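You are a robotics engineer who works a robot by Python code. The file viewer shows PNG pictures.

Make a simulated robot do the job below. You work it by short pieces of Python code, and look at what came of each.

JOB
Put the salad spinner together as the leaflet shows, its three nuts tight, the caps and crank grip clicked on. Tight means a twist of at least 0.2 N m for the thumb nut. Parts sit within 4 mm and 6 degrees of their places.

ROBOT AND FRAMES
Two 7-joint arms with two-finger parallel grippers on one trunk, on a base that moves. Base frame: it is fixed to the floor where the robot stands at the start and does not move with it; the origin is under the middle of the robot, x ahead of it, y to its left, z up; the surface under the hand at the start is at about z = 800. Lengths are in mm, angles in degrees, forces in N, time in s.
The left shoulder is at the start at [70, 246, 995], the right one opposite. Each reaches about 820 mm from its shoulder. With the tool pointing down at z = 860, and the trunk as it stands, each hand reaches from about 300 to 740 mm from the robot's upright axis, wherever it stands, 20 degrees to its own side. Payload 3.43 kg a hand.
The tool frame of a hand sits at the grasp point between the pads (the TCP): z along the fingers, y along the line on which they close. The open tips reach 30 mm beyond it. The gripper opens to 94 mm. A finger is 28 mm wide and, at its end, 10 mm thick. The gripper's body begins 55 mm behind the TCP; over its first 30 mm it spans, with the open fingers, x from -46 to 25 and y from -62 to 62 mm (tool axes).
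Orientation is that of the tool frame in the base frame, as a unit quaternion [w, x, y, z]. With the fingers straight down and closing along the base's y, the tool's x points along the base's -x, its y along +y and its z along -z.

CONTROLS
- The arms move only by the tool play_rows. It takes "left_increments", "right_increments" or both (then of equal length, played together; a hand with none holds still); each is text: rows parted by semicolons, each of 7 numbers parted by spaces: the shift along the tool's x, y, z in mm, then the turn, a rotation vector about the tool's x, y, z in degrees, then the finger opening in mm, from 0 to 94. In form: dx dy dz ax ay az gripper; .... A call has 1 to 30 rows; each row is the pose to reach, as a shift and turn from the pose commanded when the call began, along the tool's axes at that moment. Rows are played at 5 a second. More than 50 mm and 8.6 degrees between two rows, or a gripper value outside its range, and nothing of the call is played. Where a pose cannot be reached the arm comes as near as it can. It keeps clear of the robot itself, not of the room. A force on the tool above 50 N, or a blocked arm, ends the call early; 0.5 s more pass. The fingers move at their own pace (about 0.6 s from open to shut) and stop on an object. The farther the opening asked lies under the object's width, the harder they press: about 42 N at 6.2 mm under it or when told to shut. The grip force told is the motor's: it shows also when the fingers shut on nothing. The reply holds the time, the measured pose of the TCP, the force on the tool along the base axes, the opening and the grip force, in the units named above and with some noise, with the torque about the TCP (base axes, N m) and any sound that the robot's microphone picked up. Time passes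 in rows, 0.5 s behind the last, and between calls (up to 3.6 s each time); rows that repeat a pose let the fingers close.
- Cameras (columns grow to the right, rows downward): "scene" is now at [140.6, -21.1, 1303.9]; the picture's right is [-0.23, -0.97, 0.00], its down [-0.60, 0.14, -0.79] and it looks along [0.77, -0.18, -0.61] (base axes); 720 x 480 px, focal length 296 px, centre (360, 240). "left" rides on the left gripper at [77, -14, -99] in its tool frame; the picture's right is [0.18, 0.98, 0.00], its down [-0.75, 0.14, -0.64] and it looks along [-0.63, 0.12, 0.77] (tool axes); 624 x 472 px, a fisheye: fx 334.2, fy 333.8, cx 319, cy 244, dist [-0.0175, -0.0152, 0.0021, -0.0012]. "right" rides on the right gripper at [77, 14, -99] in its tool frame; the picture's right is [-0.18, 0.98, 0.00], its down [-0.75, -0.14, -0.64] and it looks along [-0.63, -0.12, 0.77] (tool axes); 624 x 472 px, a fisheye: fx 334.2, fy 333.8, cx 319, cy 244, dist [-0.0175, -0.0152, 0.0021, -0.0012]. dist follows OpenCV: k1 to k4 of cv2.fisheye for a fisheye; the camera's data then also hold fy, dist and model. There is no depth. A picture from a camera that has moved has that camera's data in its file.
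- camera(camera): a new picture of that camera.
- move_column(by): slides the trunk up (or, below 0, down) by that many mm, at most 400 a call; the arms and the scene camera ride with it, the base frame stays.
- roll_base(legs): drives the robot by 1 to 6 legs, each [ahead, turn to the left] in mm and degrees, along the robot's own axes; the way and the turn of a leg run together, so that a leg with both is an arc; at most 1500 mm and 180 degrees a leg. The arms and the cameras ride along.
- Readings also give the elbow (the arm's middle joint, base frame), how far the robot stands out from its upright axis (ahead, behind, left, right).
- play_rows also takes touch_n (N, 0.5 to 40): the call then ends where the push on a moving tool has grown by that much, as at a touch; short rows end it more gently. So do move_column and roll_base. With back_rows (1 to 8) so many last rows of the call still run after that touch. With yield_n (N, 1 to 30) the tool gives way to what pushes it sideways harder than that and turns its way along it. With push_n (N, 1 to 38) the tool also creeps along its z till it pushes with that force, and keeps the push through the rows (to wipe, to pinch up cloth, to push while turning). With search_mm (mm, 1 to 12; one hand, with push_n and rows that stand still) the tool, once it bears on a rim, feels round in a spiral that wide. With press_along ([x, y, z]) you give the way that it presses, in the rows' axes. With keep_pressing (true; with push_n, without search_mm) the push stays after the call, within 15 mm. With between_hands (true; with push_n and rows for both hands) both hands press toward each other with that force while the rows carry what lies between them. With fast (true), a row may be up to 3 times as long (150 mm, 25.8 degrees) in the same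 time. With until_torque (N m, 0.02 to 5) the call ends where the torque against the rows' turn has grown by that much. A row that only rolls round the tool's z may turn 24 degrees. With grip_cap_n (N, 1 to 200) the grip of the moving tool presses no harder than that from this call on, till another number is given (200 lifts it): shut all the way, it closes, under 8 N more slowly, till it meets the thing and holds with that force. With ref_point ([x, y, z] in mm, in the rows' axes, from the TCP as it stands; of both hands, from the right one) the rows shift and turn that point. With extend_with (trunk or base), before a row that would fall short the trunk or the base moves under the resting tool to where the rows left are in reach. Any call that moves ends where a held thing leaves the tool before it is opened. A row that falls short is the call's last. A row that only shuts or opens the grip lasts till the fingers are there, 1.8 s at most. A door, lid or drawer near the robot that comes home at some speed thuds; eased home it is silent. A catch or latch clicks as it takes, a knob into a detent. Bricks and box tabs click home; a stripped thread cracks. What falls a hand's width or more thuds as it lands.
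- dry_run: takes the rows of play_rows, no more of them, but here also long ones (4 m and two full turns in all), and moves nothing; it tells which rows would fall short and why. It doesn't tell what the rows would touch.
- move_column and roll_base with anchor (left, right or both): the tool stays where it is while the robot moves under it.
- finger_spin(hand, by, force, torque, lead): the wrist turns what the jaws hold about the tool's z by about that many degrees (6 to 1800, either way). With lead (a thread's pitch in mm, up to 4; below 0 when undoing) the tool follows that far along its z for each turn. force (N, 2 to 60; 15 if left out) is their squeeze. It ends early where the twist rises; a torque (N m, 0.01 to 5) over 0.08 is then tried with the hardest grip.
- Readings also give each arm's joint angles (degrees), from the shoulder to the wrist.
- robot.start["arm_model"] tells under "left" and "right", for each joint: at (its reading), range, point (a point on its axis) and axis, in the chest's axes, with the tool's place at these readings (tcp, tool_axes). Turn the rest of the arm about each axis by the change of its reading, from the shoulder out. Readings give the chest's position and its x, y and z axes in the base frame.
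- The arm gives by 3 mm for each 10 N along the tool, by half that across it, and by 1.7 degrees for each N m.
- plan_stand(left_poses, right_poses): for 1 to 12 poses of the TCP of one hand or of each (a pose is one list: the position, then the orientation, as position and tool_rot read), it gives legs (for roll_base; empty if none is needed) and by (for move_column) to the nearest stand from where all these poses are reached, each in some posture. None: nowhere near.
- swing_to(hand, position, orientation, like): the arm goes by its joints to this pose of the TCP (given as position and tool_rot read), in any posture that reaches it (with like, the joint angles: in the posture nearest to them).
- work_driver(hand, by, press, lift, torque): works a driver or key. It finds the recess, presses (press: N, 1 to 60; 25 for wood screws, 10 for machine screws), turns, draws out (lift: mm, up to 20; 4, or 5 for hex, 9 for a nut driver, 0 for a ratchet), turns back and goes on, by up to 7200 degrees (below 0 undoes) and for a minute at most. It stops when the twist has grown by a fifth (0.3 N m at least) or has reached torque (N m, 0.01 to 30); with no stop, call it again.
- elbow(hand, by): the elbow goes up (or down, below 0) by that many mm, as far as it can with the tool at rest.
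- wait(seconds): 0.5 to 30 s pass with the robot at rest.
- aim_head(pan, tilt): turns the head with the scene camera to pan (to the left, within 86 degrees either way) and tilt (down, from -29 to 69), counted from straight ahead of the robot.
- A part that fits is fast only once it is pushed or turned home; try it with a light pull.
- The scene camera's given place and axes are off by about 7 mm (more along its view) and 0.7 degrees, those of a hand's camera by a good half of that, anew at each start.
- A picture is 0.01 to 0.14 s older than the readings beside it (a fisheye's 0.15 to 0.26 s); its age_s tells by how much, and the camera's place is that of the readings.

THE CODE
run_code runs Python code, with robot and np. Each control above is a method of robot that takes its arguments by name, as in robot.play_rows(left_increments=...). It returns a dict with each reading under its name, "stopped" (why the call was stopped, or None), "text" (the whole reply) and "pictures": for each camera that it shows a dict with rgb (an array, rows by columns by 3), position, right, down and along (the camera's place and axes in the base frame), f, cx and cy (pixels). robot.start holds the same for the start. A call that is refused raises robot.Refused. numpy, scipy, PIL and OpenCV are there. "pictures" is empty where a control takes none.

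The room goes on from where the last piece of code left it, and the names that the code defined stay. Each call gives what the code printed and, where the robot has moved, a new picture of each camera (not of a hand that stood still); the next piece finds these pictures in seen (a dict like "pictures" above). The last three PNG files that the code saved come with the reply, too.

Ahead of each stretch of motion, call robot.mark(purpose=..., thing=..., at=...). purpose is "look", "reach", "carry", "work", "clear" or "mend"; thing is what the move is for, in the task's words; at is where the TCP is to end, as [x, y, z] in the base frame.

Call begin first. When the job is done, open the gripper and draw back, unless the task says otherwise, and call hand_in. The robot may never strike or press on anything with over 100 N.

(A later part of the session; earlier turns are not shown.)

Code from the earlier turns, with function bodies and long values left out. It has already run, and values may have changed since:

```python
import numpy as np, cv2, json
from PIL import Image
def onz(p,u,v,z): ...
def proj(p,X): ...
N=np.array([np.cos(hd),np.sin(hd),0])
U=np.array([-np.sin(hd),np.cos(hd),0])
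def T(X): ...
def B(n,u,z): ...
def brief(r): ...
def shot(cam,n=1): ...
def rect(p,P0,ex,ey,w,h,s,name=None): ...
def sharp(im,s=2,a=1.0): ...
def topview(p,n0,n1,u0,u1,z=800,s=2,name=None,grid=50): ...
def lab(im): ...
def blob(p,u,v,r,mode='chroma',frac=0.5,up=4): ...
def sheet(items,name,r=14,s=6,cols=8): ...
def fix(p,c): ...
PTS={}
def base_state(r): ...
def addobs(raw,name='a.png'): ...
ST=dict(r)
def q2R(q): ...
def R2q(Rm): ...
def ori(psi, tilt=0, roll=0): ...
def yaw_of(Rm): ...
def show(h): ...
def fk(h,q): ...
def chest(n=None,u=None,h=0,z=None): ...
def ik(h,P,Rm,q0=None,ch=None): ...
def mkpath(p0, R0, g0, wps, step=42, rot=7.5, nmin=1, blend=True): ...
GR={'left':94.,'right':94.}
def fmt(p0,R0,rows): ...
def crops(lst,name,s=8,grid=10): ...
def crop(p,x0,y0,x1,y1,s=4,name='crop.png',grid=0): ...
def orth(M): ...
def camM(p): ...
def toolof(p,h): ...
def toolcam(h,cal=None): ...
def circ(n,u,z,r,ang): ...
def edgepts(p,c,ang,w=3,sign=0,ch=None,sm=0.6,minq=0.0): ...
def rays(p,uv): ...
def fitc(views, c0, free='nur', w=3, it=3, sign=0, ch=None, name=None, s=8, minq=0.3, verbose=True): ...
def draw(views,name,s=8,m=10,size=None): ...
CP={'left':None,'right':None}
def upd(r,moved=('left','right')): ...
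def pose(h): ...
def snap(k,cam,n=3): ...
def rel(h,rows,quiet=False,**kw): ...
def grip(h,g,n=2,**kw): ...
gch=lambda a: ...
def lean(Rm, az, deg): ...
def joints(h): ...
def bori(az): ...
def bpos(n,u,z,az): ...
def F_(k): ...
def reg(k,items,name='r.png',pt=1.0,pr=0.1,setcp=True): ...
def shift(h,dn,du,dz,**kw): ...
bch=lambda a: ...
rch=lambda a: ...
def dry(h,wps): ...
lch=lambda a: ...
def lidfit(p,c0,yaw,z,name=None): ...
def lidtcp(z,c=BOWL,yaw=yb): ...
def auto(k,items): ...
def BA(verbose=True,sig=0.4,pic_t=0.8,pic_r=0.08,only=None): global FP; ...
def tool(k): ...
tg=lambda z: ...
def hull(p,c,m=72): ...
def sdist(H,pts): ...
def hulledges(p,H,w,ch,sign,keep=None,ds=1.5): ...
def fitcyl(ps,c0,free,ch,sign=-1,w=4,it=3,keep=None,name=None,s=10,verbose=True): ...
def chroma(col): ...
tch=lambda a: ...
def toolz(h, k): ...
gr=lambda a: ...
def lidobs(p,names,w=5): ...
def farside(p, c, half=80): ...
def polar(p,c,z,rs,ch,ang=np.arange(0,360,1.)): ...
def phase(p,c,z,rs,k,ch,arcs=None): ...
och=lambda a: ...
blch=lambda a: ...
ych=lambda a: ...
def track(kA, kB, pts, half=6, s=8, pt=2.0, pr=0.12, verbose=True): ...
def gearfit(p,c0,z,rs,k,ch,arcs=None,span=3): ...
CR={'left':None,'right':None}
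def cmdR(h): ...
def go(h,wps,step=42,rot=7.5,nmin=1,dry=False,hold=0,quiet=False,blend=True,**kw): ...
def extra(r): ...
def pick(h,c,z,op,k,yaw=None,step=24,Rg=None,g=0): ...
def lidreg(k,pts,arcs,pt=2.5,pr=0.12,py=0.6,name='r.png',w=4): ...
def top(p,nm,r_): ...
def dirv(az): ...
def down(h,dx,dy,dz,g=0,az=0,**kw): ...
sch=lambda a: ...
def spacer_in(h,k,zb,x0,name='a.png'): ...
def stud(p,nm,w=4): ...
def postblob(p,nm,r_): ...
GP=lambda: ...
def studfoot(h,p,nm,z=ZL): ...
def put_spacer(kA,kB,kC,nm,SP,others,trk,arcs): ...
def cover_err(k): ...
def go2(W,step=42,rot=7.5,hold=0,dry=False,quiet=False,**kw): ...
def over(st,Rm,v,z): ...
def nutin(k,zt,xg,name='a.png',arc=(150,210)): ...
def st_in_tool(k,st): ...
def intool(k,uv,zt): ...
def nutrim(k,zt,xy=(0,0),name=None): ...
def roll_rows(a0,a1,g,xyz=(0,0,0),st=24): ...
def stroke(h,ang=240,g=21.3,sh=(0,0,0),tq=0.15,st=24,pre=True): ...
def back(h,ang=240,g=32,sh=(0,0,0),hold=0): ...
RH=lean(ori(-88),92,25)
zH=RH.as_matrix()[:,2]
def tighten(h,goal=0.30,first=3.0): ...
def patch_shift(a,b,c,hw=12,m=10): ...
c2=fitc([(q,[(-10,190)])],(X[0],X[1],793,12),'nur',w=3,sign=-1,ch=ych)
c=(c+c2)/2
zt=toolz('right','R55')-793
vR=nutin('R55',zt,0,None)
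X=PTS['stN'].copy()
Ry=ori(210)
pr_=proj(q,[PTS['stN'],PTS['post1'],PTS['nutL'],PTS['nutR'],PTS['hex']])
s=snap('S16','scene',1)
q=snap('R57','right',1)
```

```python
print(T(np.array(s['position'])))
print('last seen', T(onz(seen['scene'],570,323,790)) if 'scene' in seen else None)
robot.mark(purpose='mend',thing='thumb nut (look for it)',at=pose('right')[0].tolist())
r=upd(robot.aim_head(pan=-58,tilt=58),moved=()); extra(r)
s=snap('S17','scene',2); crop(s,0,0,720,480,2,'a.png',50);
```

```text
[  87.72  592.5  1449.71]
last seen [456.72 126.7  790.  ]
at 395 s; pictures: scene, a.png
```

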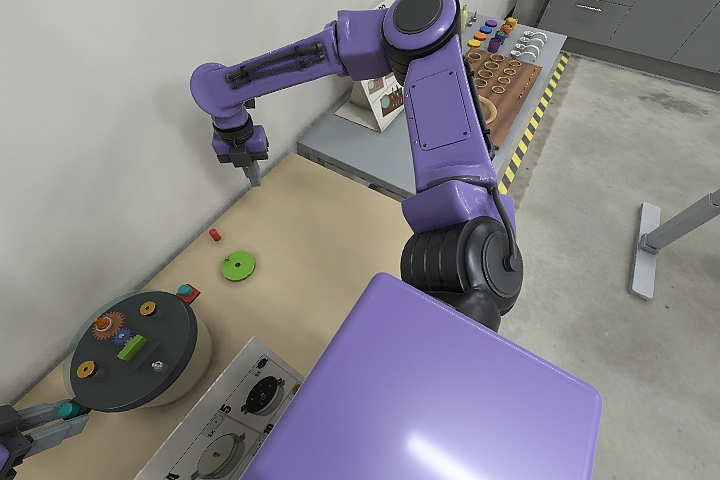

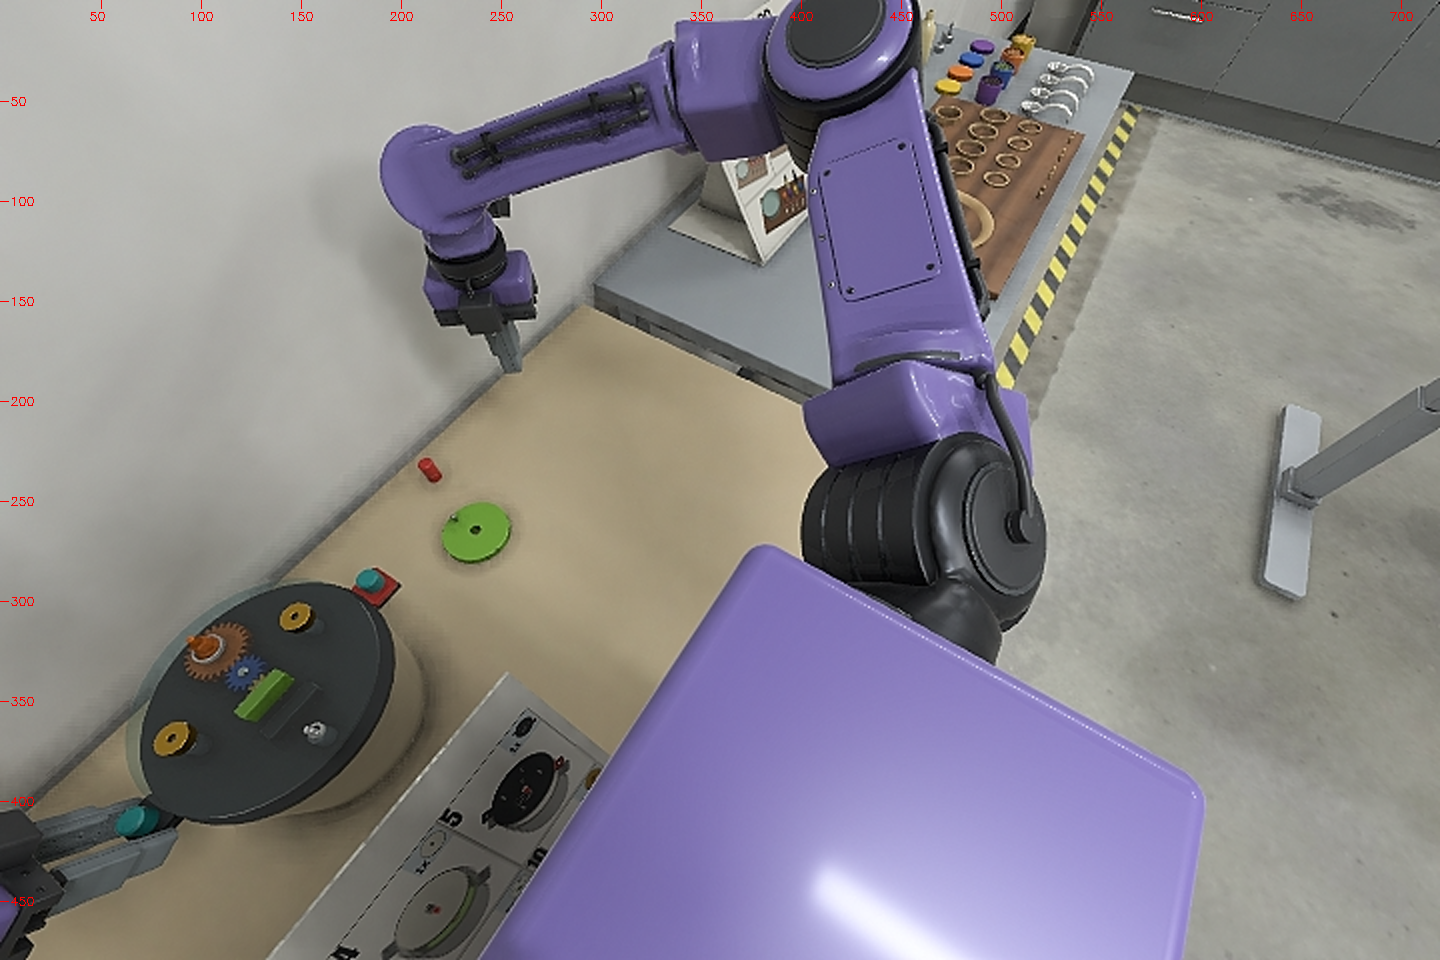

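```python
q6=F_('R56'); crop(q6,310,0,420,30,12,'c.png',10)
for uv in [(345,0),(365,-1),(385,-2),(395,-3)]: print(uv,T(onz(q6,*uv,791)))
ims=[]
for k in ['R57','S16','S17']:
    pk=F_(k); im=rect(pk,B(700,700,779),-U,-N,900,900,0.5); ims.append(im)
im=np.hstack(ims)
for i in range(3):
    cv2.rectangle(im,(i*450+0,int((700-622)*.5)),(i*450+350,int((700-23)*.5)),(255,0,0),1)
Image.fromarray(im).save('a.png'); print(r['text'][-600:])
```

```text
(345, 0) [515.  148.9 791. ]
(365, -1) [502.42 139.76 791.  ]
(385, -2) [489.92 130.04 791.  ]
(395, -3) [483.92 124.56 791.  ]
2, 1274.7]
right_position: [985.4, -322.5, 962.4]
right_tool_rot: [-0.004, -0.691, 0.722, -0.004]
right_ft_force: [0.1, -0.2, 1.1]
right_torque: [-0.02, -0.01, -0.01]
right_opening: 0.2
right_grasp_force: 31.8
right_joint angles: [127.4, 52.3, 38.4, 92.6, -44.4, -82.9, -79.4]
right_elbow: [687.7, -206.7, 1256.9]
trunk travel left (down, up): [-737.0, 103.0]
robot x, y, heading: [823.6, 297.4, -42.2]
stands out: [594.0, 272.0, 509.0, 542.0]
chest position: [822.9, 296.9, 1156.0]
chest axes: [[0.7411, -0.6714, -0.0002], [0.6714, 0.7411, -0.0002], [0.0003, 0.0, 1.0]]
head pan, tilt: [-58.0, 58.0]
at 395 s; pictures: c.png, a.png
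```

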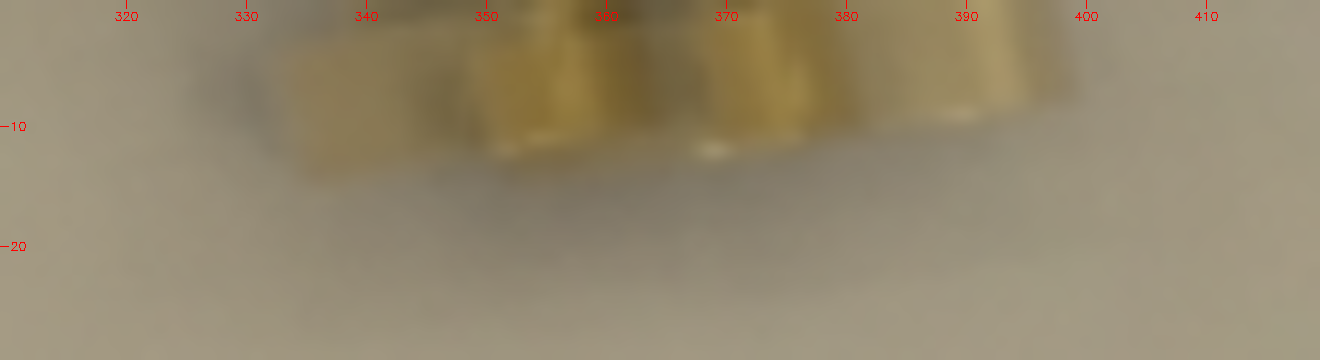

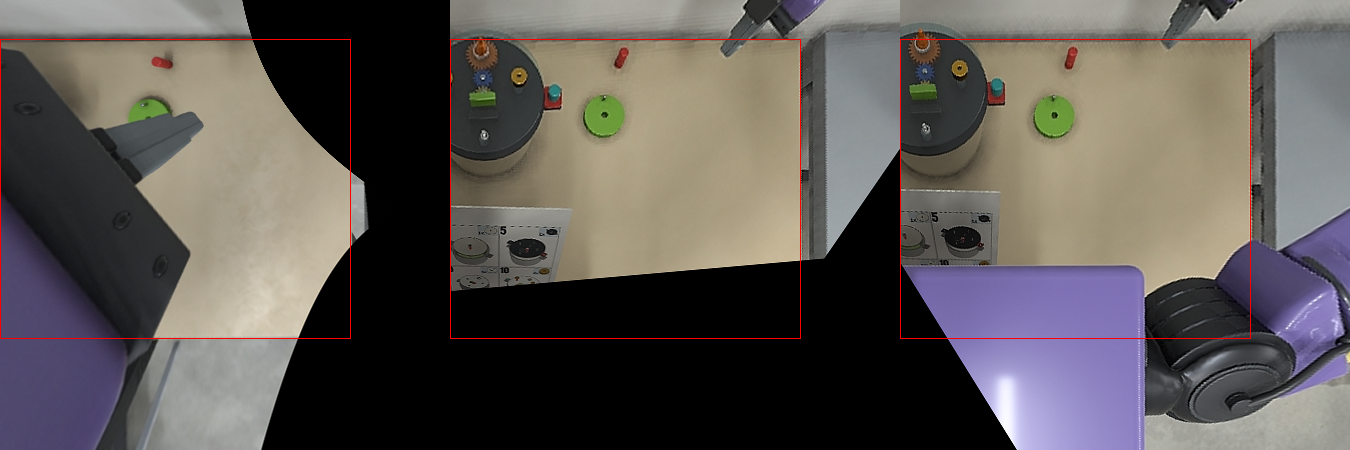

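```python
CR['right']=ori(129.9); CP['right']=None; GR['right']=0
robot.mark(purpose='mend',thing='thumb nut (look for it)',at=B(270,10,1000).tolist())
go('right',[(B(270,10,1000),ori(180),60)],hold=2,dry=True)
go('right',[(B(270,10,1000),ori(180),60)],hold=2)
q=snap('R58','right'); crop(q,0,0,624,472,2,'b.png',50);
```

```text
11 every row is in reach
right T [267.85  13.07 999.9 ] yaw -179.8 lean(n,u) 0.38 -0.34 open 60.4 grip 0.2 F(n,u,z) [ 0.37 -1.15  0.4 ] Tq [0.01, -0.0, 0.0] t 397.7 stop: None
R58 tool by cam [267.    12.44 999.  ] yaw -179.77 lean 0.16 -0.48
at 398 s; pictures: scene, right, b.png
```

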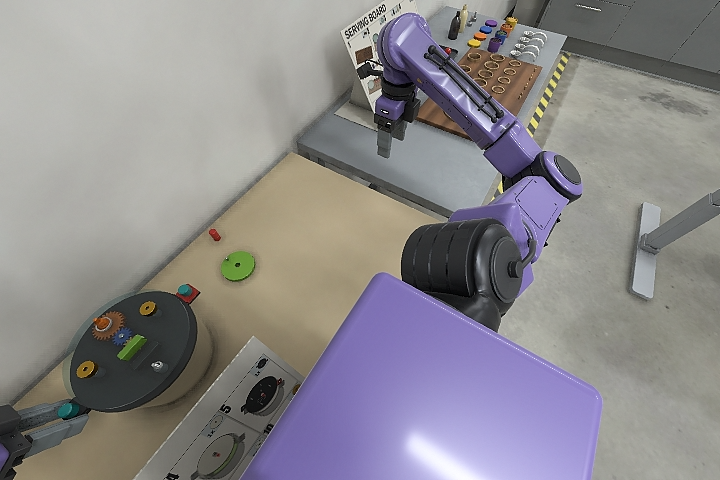

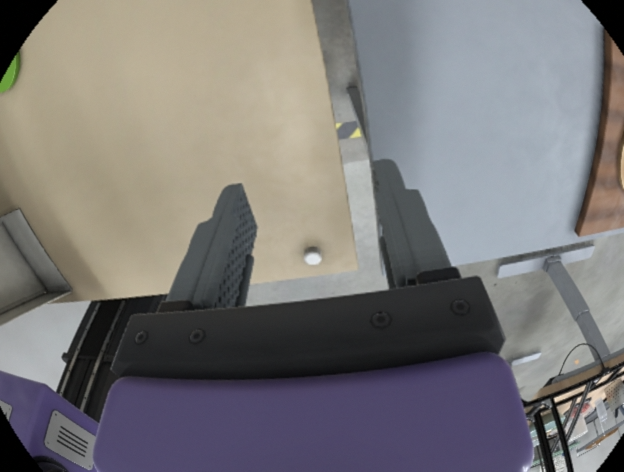

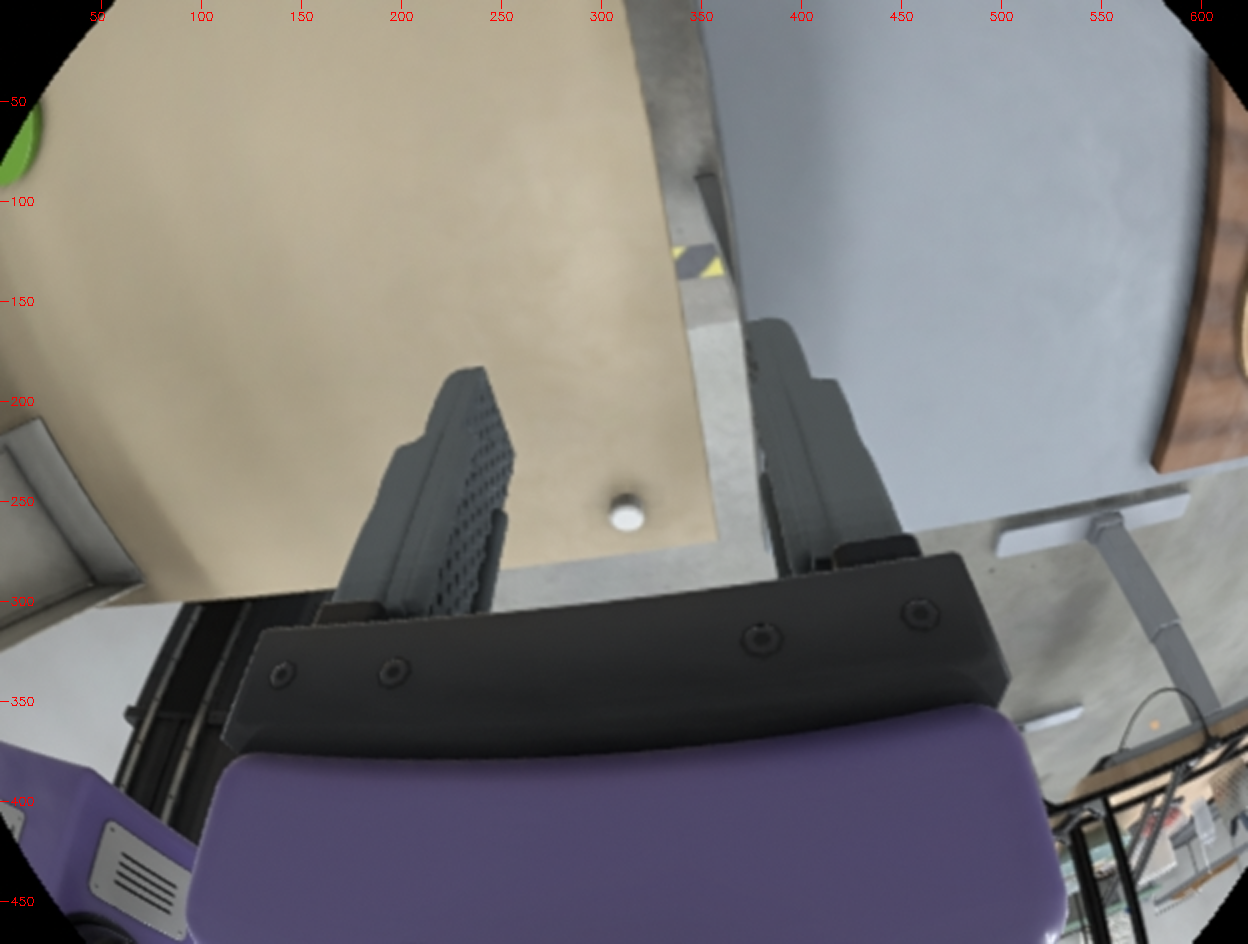

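```python
s=snap('S18','scene',4); q=snap('R58','right',5)
print('dot',T(onz(q,576.5,362,10)),'dist',np.linalg.norm(onz(q,576.5,362,10)-q['position']))
print('bench leg',T(onz(q,352,88,0)),'tape',T(onz(q,348,130,0)),'stand foot',T(onz(q,500,272,20)),T(onz(q,592,252,20)))
crops([(q,490,230,130,170)],'b.png',s=6,grid=20)
crop(s,480,40,720,480,2.5,'a.png',20)
print(proj(s,onz(q,576.5,362,10)))
```

```text
R58 tool by cam [267.1   12.58 998.93] yaw -179.80 lean 0.12 -0.49
dot [-2604.05 -2170.18    10.  ] dist 3821.6253563043424
bench leg [ 76.32 -75.42   0.  ] tape [-74.13 -40.16   0.  ] stand foot [-909.51 -743.85   20.  ] [ -907.81 -1432.9     20.  ]
[992.99 245.67]
at 400 s; pictures: b.png, a.png
```

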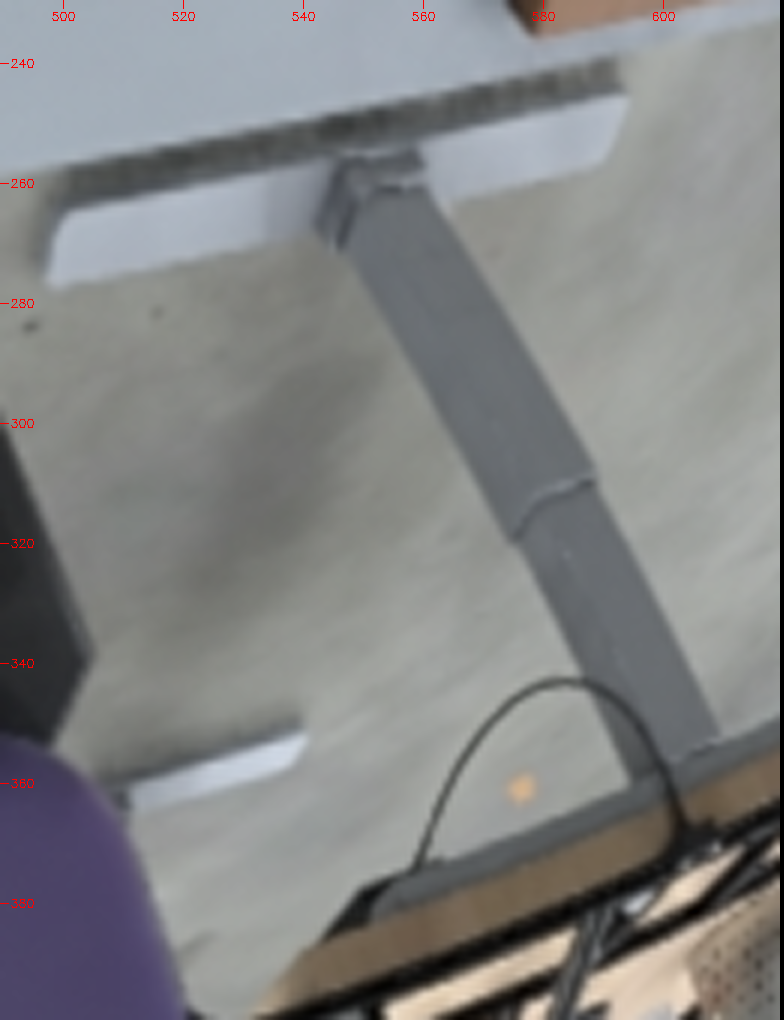

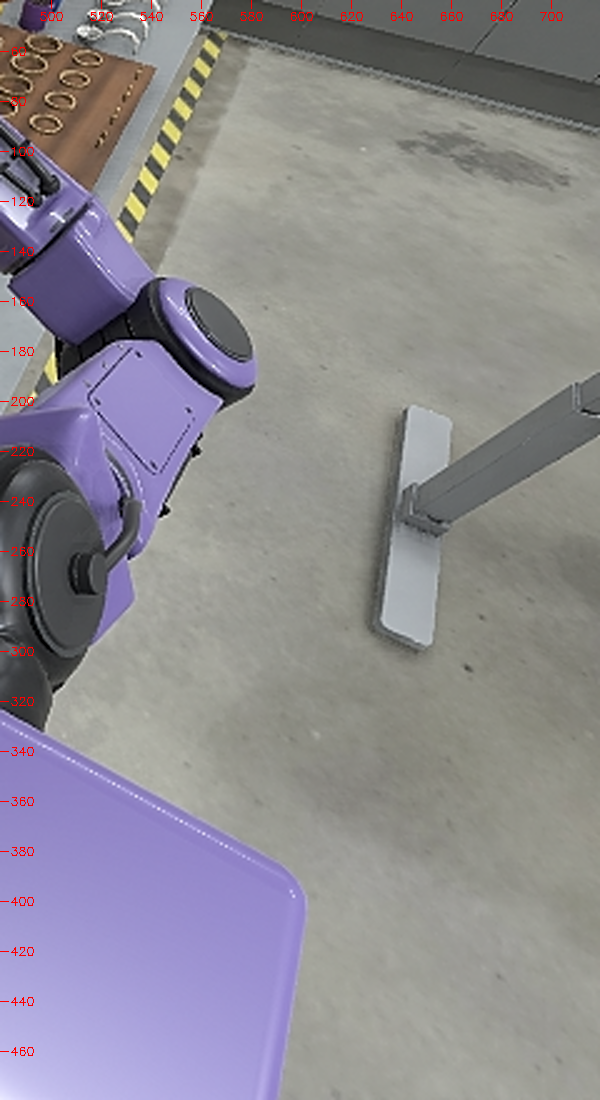

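```python
print('start spot',T(np.array([0,0,0.])))
robot.mark(purpose='mend',thing='thumb nut (find it on the floor)',at=B(340,850,1110).tolist())
CP['left']=None
rel('left',[[0,0,0,0,0,0,50]],quiet=True)
P0=pose('left')[0]
wl=[(P0-50*zH,RH,50),(B(400,820,1040),lean(ori(-80),92,12),50),(B(350,860,1110),ori(-60),50)]
go('left',wl,dry=True); go('left',wl); joints('left'); joints('right')
```

```text
start spot [-456.73 -183.04    0.  ]
8 every row is in reach
left T [ 350.61  859.98 1110.6 ] yaw -60.2 lean(n,u) 0.21 -0.15 open 49.9 grip 0.2 F(n,u,z) [0.01 0.14 0.7 ] Tq [0.01, -0.04, 0.0] t 402.6 stop: None
left q [169.7, 52.3, 25.7, 121.2, -22.9, -96.5, 9.0] elbow [  79. 1056. 1338.] wrist [ 351.  861. 1301.] stands [456.0, 272.0, 547.0, 638.0] chest [ -47.9  589.4 1157.2]
right q [136.1, 116.7, 64.5, 108.8, -45.6, -145.6, -127.9] elbow [ -40.   71. 1072.] wrist [ 267.   12. 1189.] stands [456.0, 272.0, 547.0, 638.0] chest [ -47.9  589.4 1157.2]
at 403 s; pictures: scene, left
```

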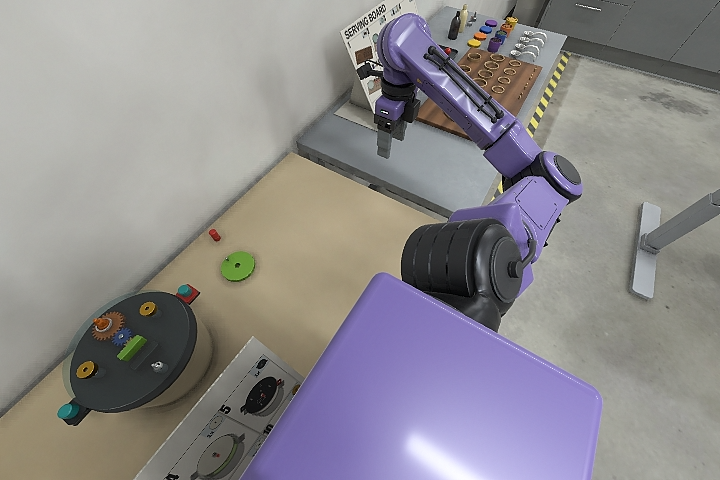

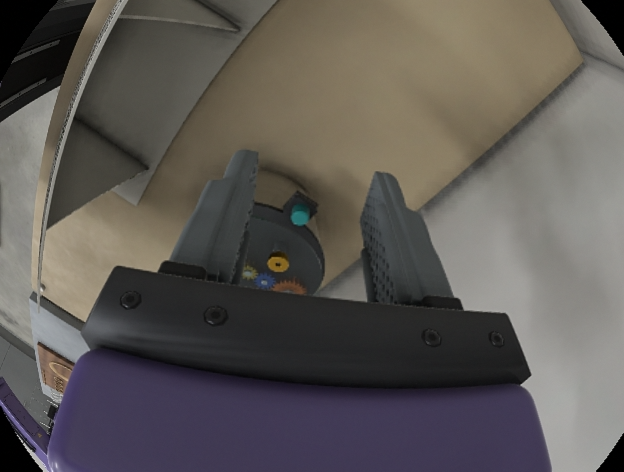

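```python
p=snap('L68','left')
ims=[]
for k in ['R57','R58','R44','R45','S18','L68']:
    pk=F_(k); im=rect(pk,B(700,1300,0),-U,-N,3000,3000,0.15).copy()
    f=lambda n,u:(int((1300-u)*.15),int((700-n)*.15))
    cv2.rectangle(im,f(622,1200),f(23,0),(255,0,0),1); cv2.circle(im,f(-48,590),int(272*.15),(0,255,0),1); cv2.circle(im,f(-700,590),int(272*.15),(0,255,255),1); cv2.putText(im,k,(5,445),0,0.5,(255,0,0),1)
    ims.append(im)
Image.fromarray(np.vstack([np.hstack(ims[:3]),np.hstack(ims[3:])])).save('a.png')
for uv in [(526,322),(571,343)]: print(T(onz(F_('R57'),*uv,0)))
```

```text
L68 tool by cam [ 350.56  861.54 1110.15] yaw -60.41 lean 0.19 -0.08
[-1393.5    851.75     0.  ]
[-2244.59   839.23     0.  ]
at 403 s; pictures: a.png
```

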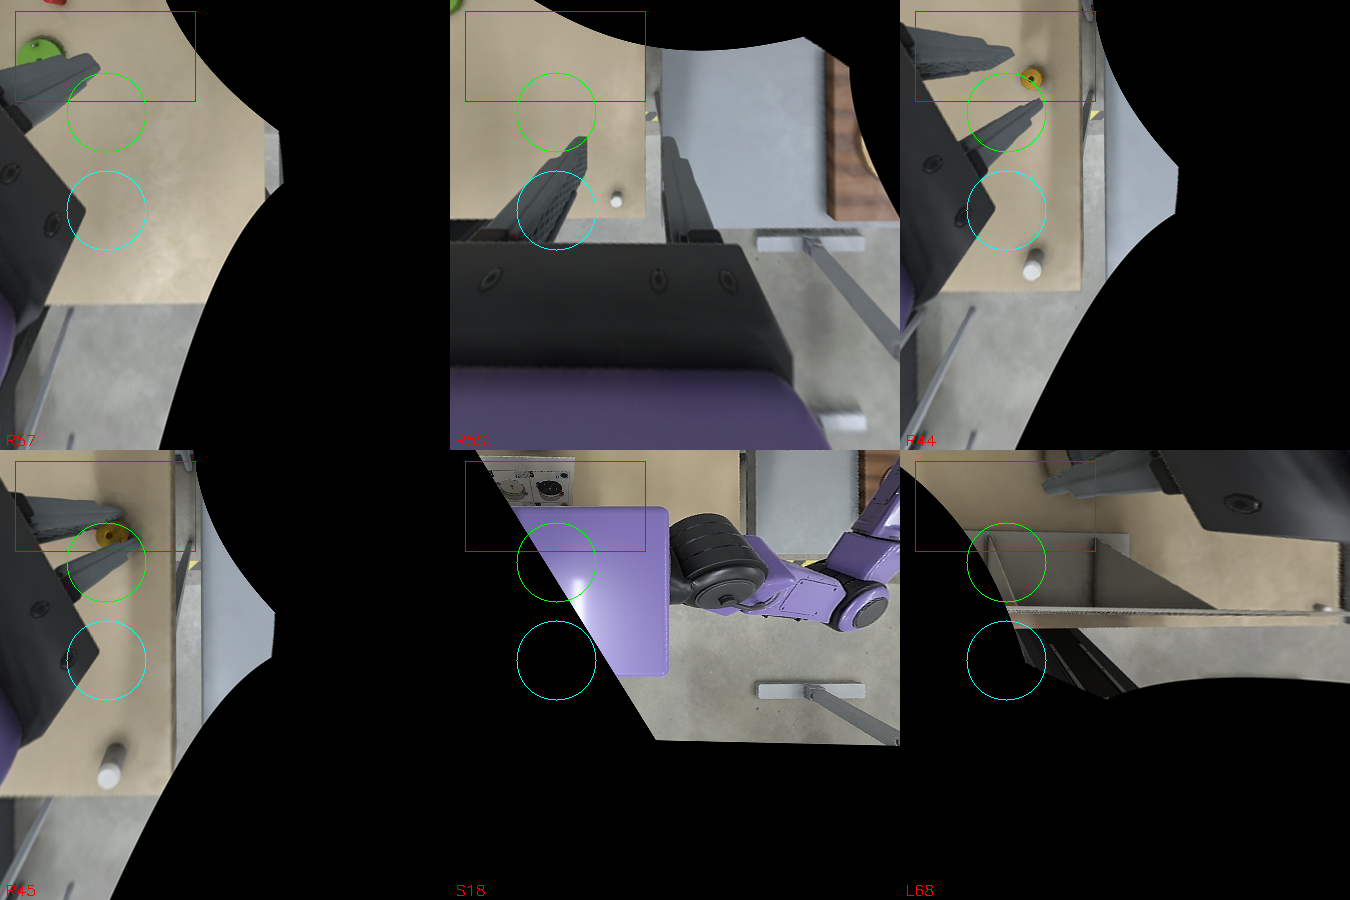

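```python
r=upd(robot.roll_base(legs=[[-450,0],[-250,-35]])); extra(r); base_state(r)
r=upd(robot.aim_head(pan=-5,tilt=48)); extra(r)
s=snap('S19','scene',4); crop(s,0,0,720,480,2,'a.png',50);
```

```text
at 409 s; pictures: scene, right, left, a.png
```

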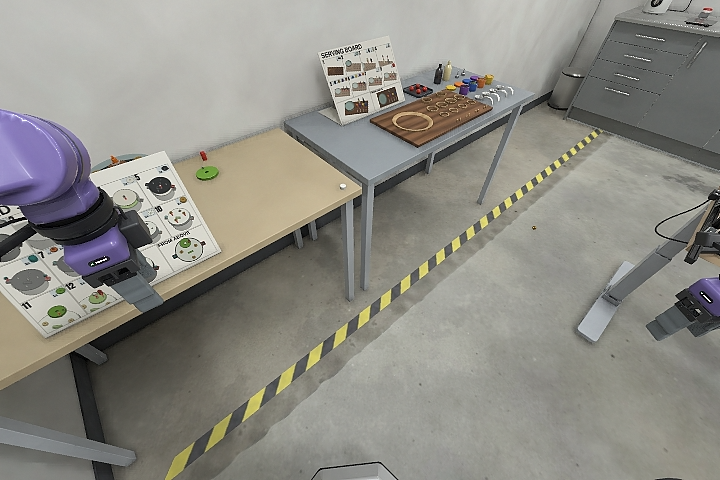

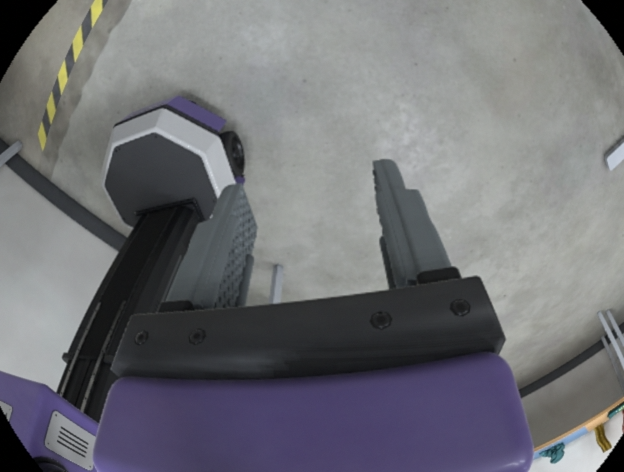

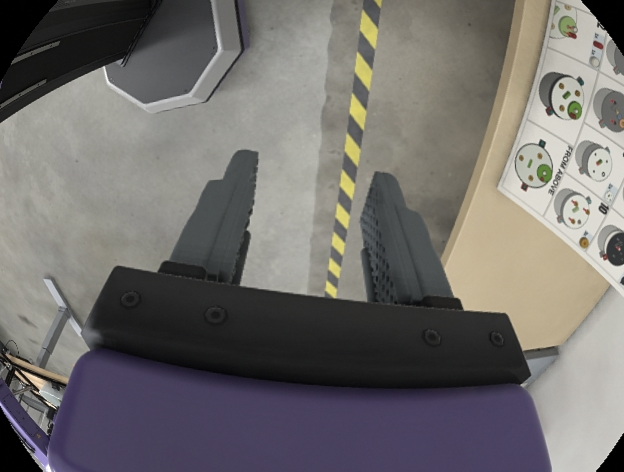

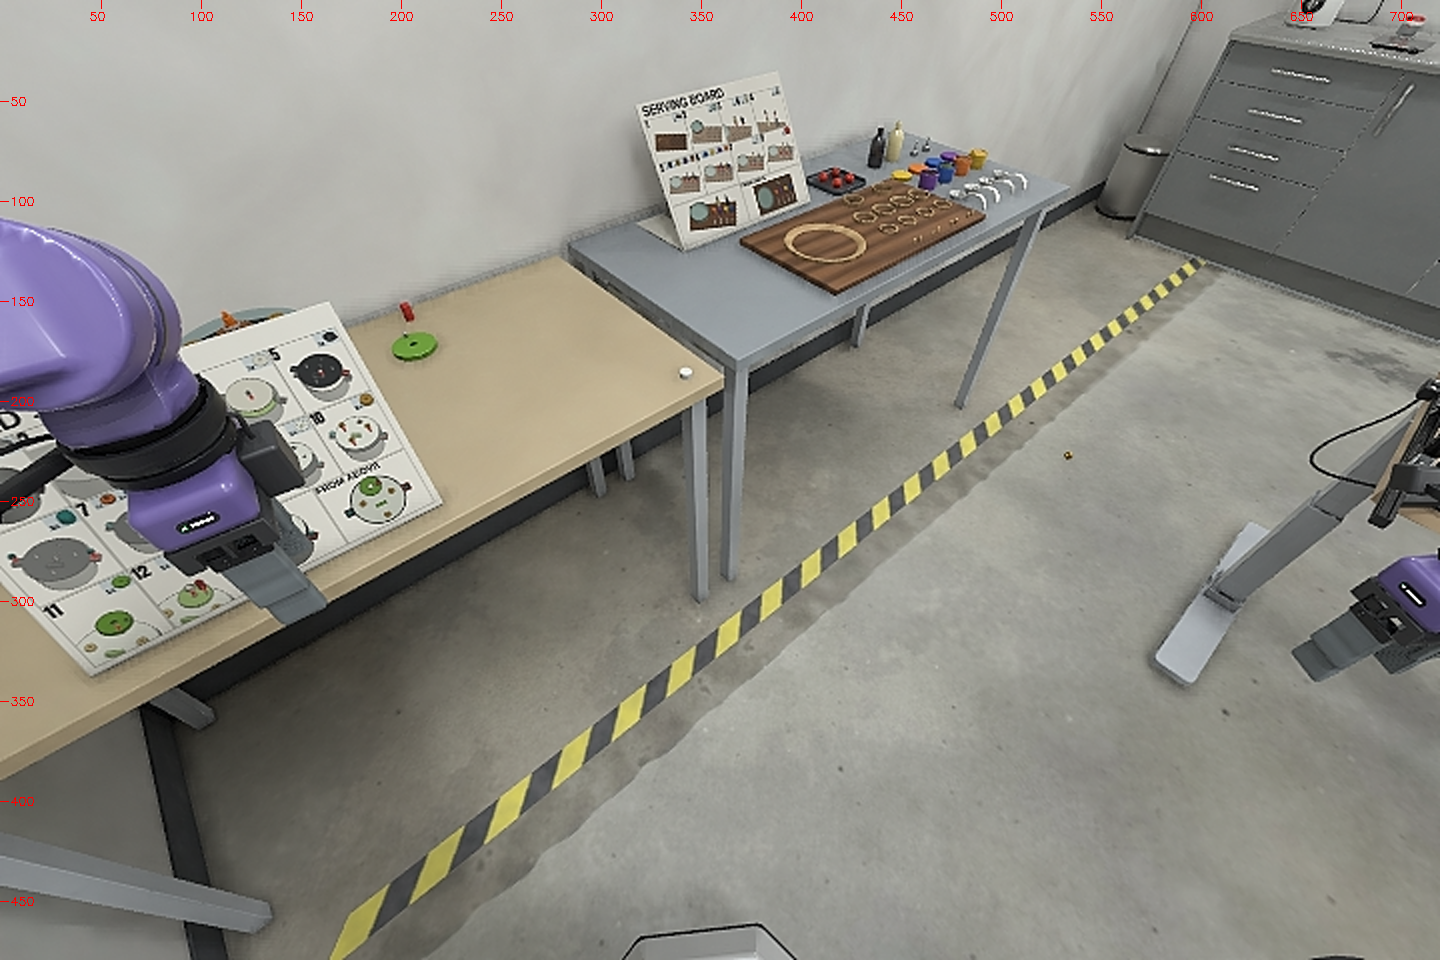

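```python
print(base_state(r), T(np.array(s['position'])), r['robot x, y, heading'], r['stands out'], r['trunk travel left (down, up)'])
crops([(s,520,213,28,28)],'b.png',s=24,grid=5)
for nm,uv,z in [('nut',(533.8,227.3),8),('bench leg1',(363.5,290),0),('bench leg2',(480,203.5),0),('table leg',(350,300),0),('foot a',(577,330),20),('foot b',(593,341),20),('foot c',(626,262),20),('cabinet',(565,119),0),('cabinet2',(719,170),0)]:
    print(nm,T(onz(s,*uv,z)))
for z in (700,800,900,1000):
    print(z,[T(onz(s,*uv,z))[:2].round().tolist() for uv in [(692,261),(655,228),(715,190)]])
print('bench corner',T(onz(s,368,179,800)),T(onz(s,535,93,800)))
joints('left'); joints('right'); show('left'); show('right')
```

```text
(np.float64(-735.0446812838348), np.float64(662.63537976503), np.float64(-35.278704094203846)) [-632.3   573.37 1450.01] [361.7, 811.8, -77.6] [456.0, 272.0, 547.0, 638.0] [-737.0, 103.0]
nut [ -324.34 -1289.4      8.  ]
bench leg1 [ 56.5  -60.49   0.  ]
bench leg2 [   66.09 -1228.87     0.  ]
table leg [55.79 40.22  0.  ]
foot a [-846.41 -732.81   20.  ]
foot b [-924.41 -734.2    20.  ]
foot c [ -848.89 -1424.61    20.  ]
cabinet [  283.01 -3120.27    -0.  ]
cabinet2 [-1007.52 -3194.82     0.  ]
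700 [[-885.0, -645.0], [-757.0, -729.0], [-848.0, -1179.0]]
800 [[-851.0, -483.0], [-741.0, -555.0], [-819.0, -945.0]]
900 [[-817.0, -320.0], [-724.0, -382.0], [-790.0, -712.0]]
1000 [[-784.0, -158.0], [-707.0, -208.0], [-762.0, -478.0]]
bench corner [ 25.45 -36.4  800.  ] [   26.27 -1267.11   800.  ]
left q [169.7, 52.2, 25.6, 121.2, -22.8, -96.5, 8.9] elbow [-356.  969. 1338.] wrist [-253.  653. 1301.] stands [456.0, 272.0, 547.0, 638.0] chest [-735.   662.6 1157.4]
right q [136.0, 116.8, 64.5, 108.8, -45.7, -145.4, -128.0] elbow [-1029.   237.  1073.] wrist [-813.    9. 1189.] stands [456.0, 272.0, 547.0, 638.0] chest [-735.   662.6 1157.4]
left T [-252.87  651.15 1111.5 ] yaw -95.8 lean(n,u) 0.05 -0.15 open 49.9 grip 0.0 F(n,u,z) [ 0.48 -0.24 -0.5 ] Tq [0.01, 0.01, -0.02] t 409.3 stop: None
right T [-812.81    7.25 1000.1 ] yaw 144.6 lean(n,u) 0.02 -0.34 open 60.4 grip 0.1 F(n,u,z) [-0.94  1.18  0.9 ] Tq [-0.04, -0.02, -0.04] t 409.3 stop: None
at 409 s; pictures: b.png
```

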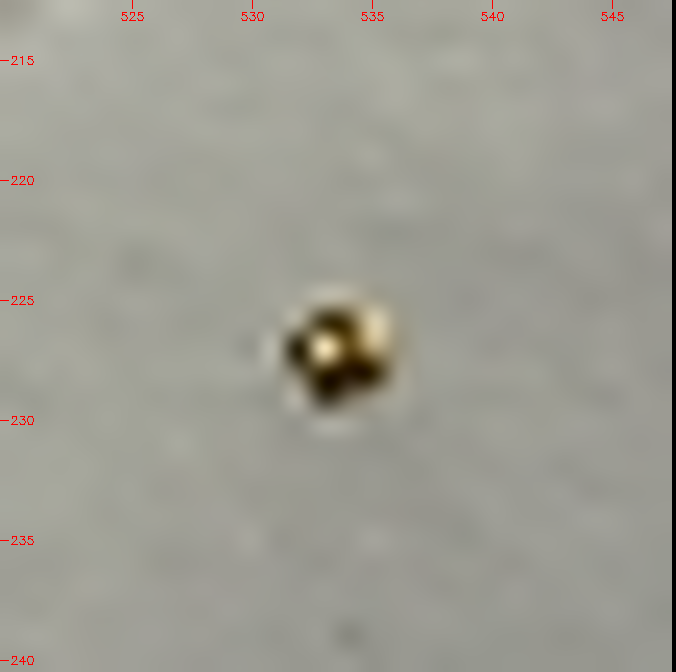

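```python
def bstate():
    x,y,h=ST['robot x, y, heading']; c=T(np.array([x,y,0.])); ax=np.array(ST['chest axes'])[0]; hh=np.degrees(np.arctan2(ax@U,ax@N)); cc=T(ST['chest position']); return cc[0],cc[1],hh,cc[2]
def RB(a,l,dz):
    n,u,h,z=bstate(); h=np.radians(h); return B(n+a*np.cos(h)-l*np.sin(h),u+a*np.sin(h)+l*np.cos(h),z+dz)
def RO(psi,tilt=0): return ori(bstate()[2]+psi,tilt)
def resync(h): CP[h]=None; CR[h]=q2R(ST[h+'_tool_rot'])
print(bstate()); resync('left'); resync('right')
W={'left':[(RB(455,150,-220),RO(0),60)],'right':[(RB(420,-420,-150),RO(100),50),(RB(420,-190,-160),RO(20),44)]}
go2(W,dry=True)
print(robot.plan_stand(left_poses=[list(B(-324,-1289,32))+list(np.roll(ori(-90).as_quat(),1))]))
```

```text
(np.float64(-735.0446812838348), np.float64(662.63537976503), np.float64(-35.27870409420385), np.float64(1157.4))
23 every row is in reach
{'stopped': None, 'text': 'legs: [[0.0, -45.0], [795.5, 0.0], [795.5, 0.0], [0.0, 15.0]]\nby: -700.0', 'legs': [[0.0, -45.0], [795.5, 0.0], [795.5, 0.0], [0.0, 15.0]], 'by': -700.0, 'pictures': {}}
at 409 s; pictures: scene
```

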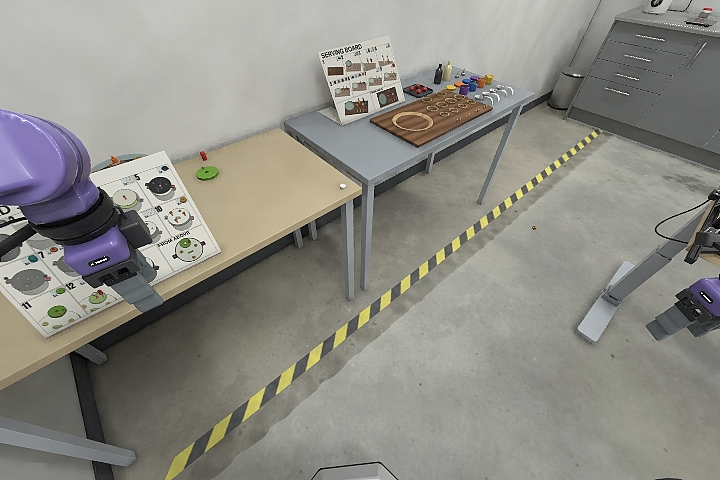

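```python
robot.mark(purpose='mend',thing='thumb nut (fetch it from the floor)',at=B(-324,-1289,35).tolist())
go2(W); joints('left'); joints('right')
```

```text
left T [-275.07  522.65  936.4 ] yaw -35.1 lean(n,u) -0.01 0.11 open 59.3 grip 0.1 F(n,u,z) [0.09 0.35 0.4 ] Tq [-0.01, 0.03, 0.01] t 414.6 stop: None
right T [-501.21  265.24  995.  ] yaw -15.3 lean(n,u) -0.14 0.08 open 44.4 grip 0.0 F(n,u,z) [ 0.39  0.76 -0.2 ] Tq [0.01, -0.02, -0.01] t 414.6 stop: None
left q [136.0, 22.8, 31.6, 112.5, -38.8, -56.5, 68.0] elbow [-307.  780. 1336.] wrist [-277.  523. 1127.] stands [512.0, 272.0, 417.0, 535.0] chest [-734.9  662.5 1157.5]
right q [127.5, 52.2, 54.5, 122.3, -46.7, -89.4, 67.1] elbow [-808.  150. 1263.] wrist [-502.  265. 1186.] stands [512.0, 272.0, 417.0, 535.0] chest [-734.9  662.5 1157.5]
at 415 s; pictures: scene, right, left
```

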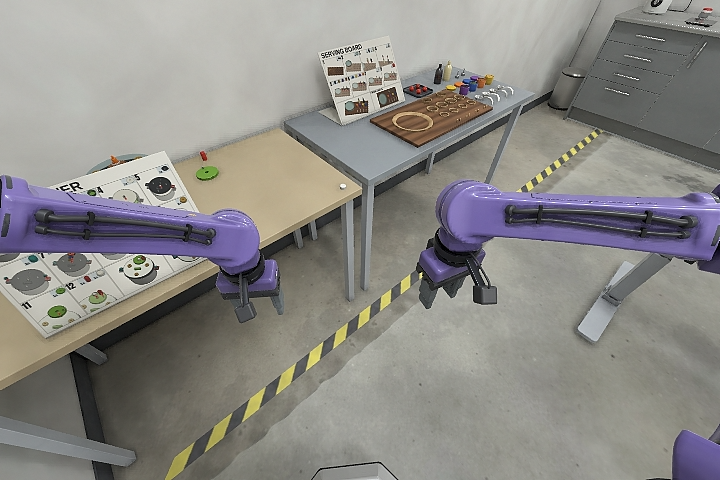

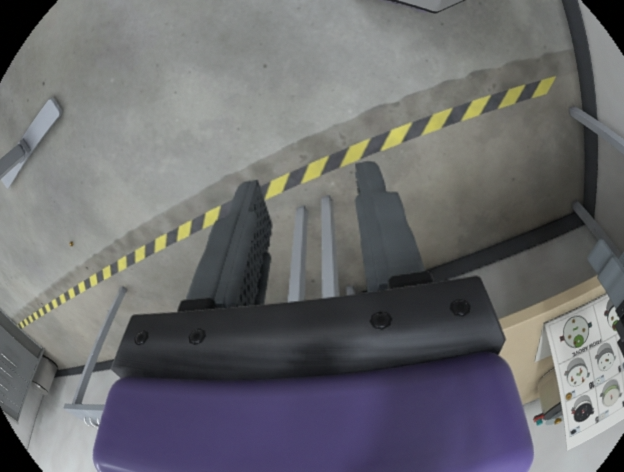

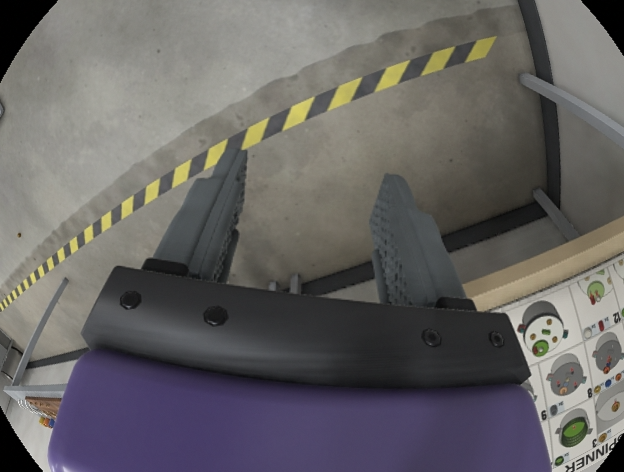

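```python
r=upd(robot.elbow(hand='right',by=75),moved=('right',)); joints('right')
def simlegs(legs,st=None,verbose=True):
    n,u,h,_=st or bstate(); n0,u0,h0,_=bstate(); c,s_=np.cos(np.radians(h0)),np.sin(np.radians(h0))
    def loc(X): d=T(X)[:2]-[n0,u0]; return np.array([d[0]*c+d[1]*s_,-d[0]*s_+d[1]*c])
    parts={'elbL':(loc(ST['left_elbow']),76),'elbR':(loc(ST['right_elbow']),76),'hL':(loc(ST['left_position']),100),'hR':(loc(ST['right_position']),100),'base':(np.zeros(2),290),'shL':(np.array([70,246]),100),'shR':(np.array([70,-246]),100)}
    obs={'tleg':(56,40,22),'bleg1':(56,-60,22),'bleg2':(66,-1229,22),'col':(-885,-1080,55),'tlegL':(56,1160,22),'foot':(-885,-770,55),'nut':(-324,-1289,15)}
    best={}
    for L,A in legs:
        for i in range(50):
            h+=A/100; n+=L/50*np.cos(np.radians(h)); u+=L/50*np.sin(np.radians(h)); h+=A/100; C,S=np.cos(np.radians(h)),np.sin(np.radians(h))
            for k,(v_,r_) in parts.items():
                P=np.array([n+v_[0]*C-v_[1]*S,u+v_[0]*S+v_[1]*C])
                for o,(a,b,ro) in obs.items():
                    if o in('foot','nut') and k!='base': continue
                    d=np.hypot(P[0]-a,P[1]-b)-r_-ro; best[(k,o)]=min(best.get((k,o),1e9),d)
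    if verbose: print('end %.0f %.0f %.1f'%(n,u,h),{k:round(v_) for k,v_ in best.items() if v_<150})
    return n,u,h
simlegs([[757,-54.7],[755,0]]); simlegs([[300,-47],[1170,0]]); simlegs([[250,-45],[1000,0],[220,-10]])
```

```text
right q [146.1, 38.5, 33.4, 122.3, -38.8, -70.5, 52.8] elbow [-791.  197. 1339.] wrist [-502.  265. 1186.] stands [512.0, 272.0, 417.0, 491.0] chest [-734.8  662.3 1157. ]
end -400 -740 -90.0 {('elbL', 'tleg'): -19, ('elbL', 'bleg1'): -16, ('elbL', 'bleg2'): 144, ('elbR', 'col'): 7, ('hL', 'tleg'): 78, ('hL', 'bleg1'): 80, ('hR', 'col'): 141, ('base', 'tleg'): 144, ('base', 'bleg1'): 144, ('base', 'foot'): 141, ('shL', 'tleg'): 86, ('shL', 'bleg1'): 88}
end -426 -747 -82.3 {('elbL', 'tleg'): 143, ('elbL', 'bleg1'): 130, ('elbR', 'col'): -32, ('base', 'foot'): 113}
end -418 -748 -90.3 {('elbL', 'tleg'): 141, ('elbL', 'bleg1'): 124, ('elbL', 'bleg2'): 146, ('elbR', 'col'): -8, ('hR', 'col'): 134, ('base', 'foot'): 122}
at 416 s; pictures: scene
```

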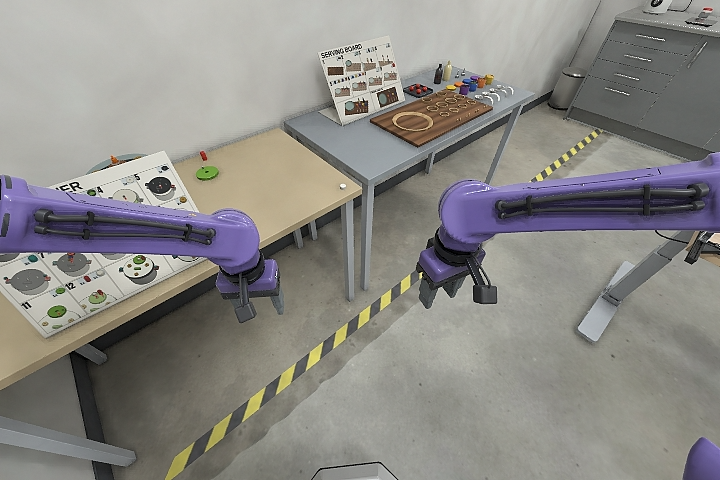

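```python
r=upd(robot.move_column(by=-365)); extra(r); r=upd(robot.move_column(by=-365)); extra(r); show('left'); show('right'); joints('left'); joints('right')
simlegs([[250,-42],[1000,0],[200,-10]]); simlegs([[250,-42],[1200,0]])
s=snap('S20','scene',3); crop(s,0,0,720,480,2,'a.png',50);
```

```text
left T [-277.3   521.98  206.5 ] yaw -35.1 lean(n,u) 0.00 0.00 open 59.3 grip 0.0 F(n,u,z) [ 1.04 -0.4  -0.1 ] Tq [0.01, -0.0, -0.02] t 426.0 stop: None
right T [-501.98  265.35  265.8 ] yaw -15.1 lean(n,u) -0.17 0.20 open 44.4 grip 0.2 F(n,u,z) [-0.51 -0.33  0.  ] Tq [0.01, -0.0, 0.02] t 426.0 stop: None
left q [135.8, 23.0, 31.8, 112.5, -39.1, -56.6, 68.2] elbow [-310.  779.  607.] wrist [-277.  523.  397.] stands [512.0, 272.0, 418.0, 491.0] chest [-735.1  662.4  428.3]
right q [146.0, 38.5, 33.3, 122.2, -38.9, -70.5, 52.6] elbow [-791.  195.  611.] wrist [-502.  265.  456.] stands [512.0, 272.0, 418.0, 491.0] chest [-735.1  662.4  428.3]
end -352 -714 -87.3 {('elbL', 'tleg'): 108, ('elbL', 'bleg1'): 86, ('elbR', 'col'): 47, ('hL', 'bleg2'): 134}
end -335 -712 -77.3 {('elbL', 'tleg'): 108, ('elbL', 'bleg1'): 86, ('elbR', 'col'): 73, ('hL', 'bleg2'): 66}
at 426 s; pictures: scene, right, left, a.png
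```

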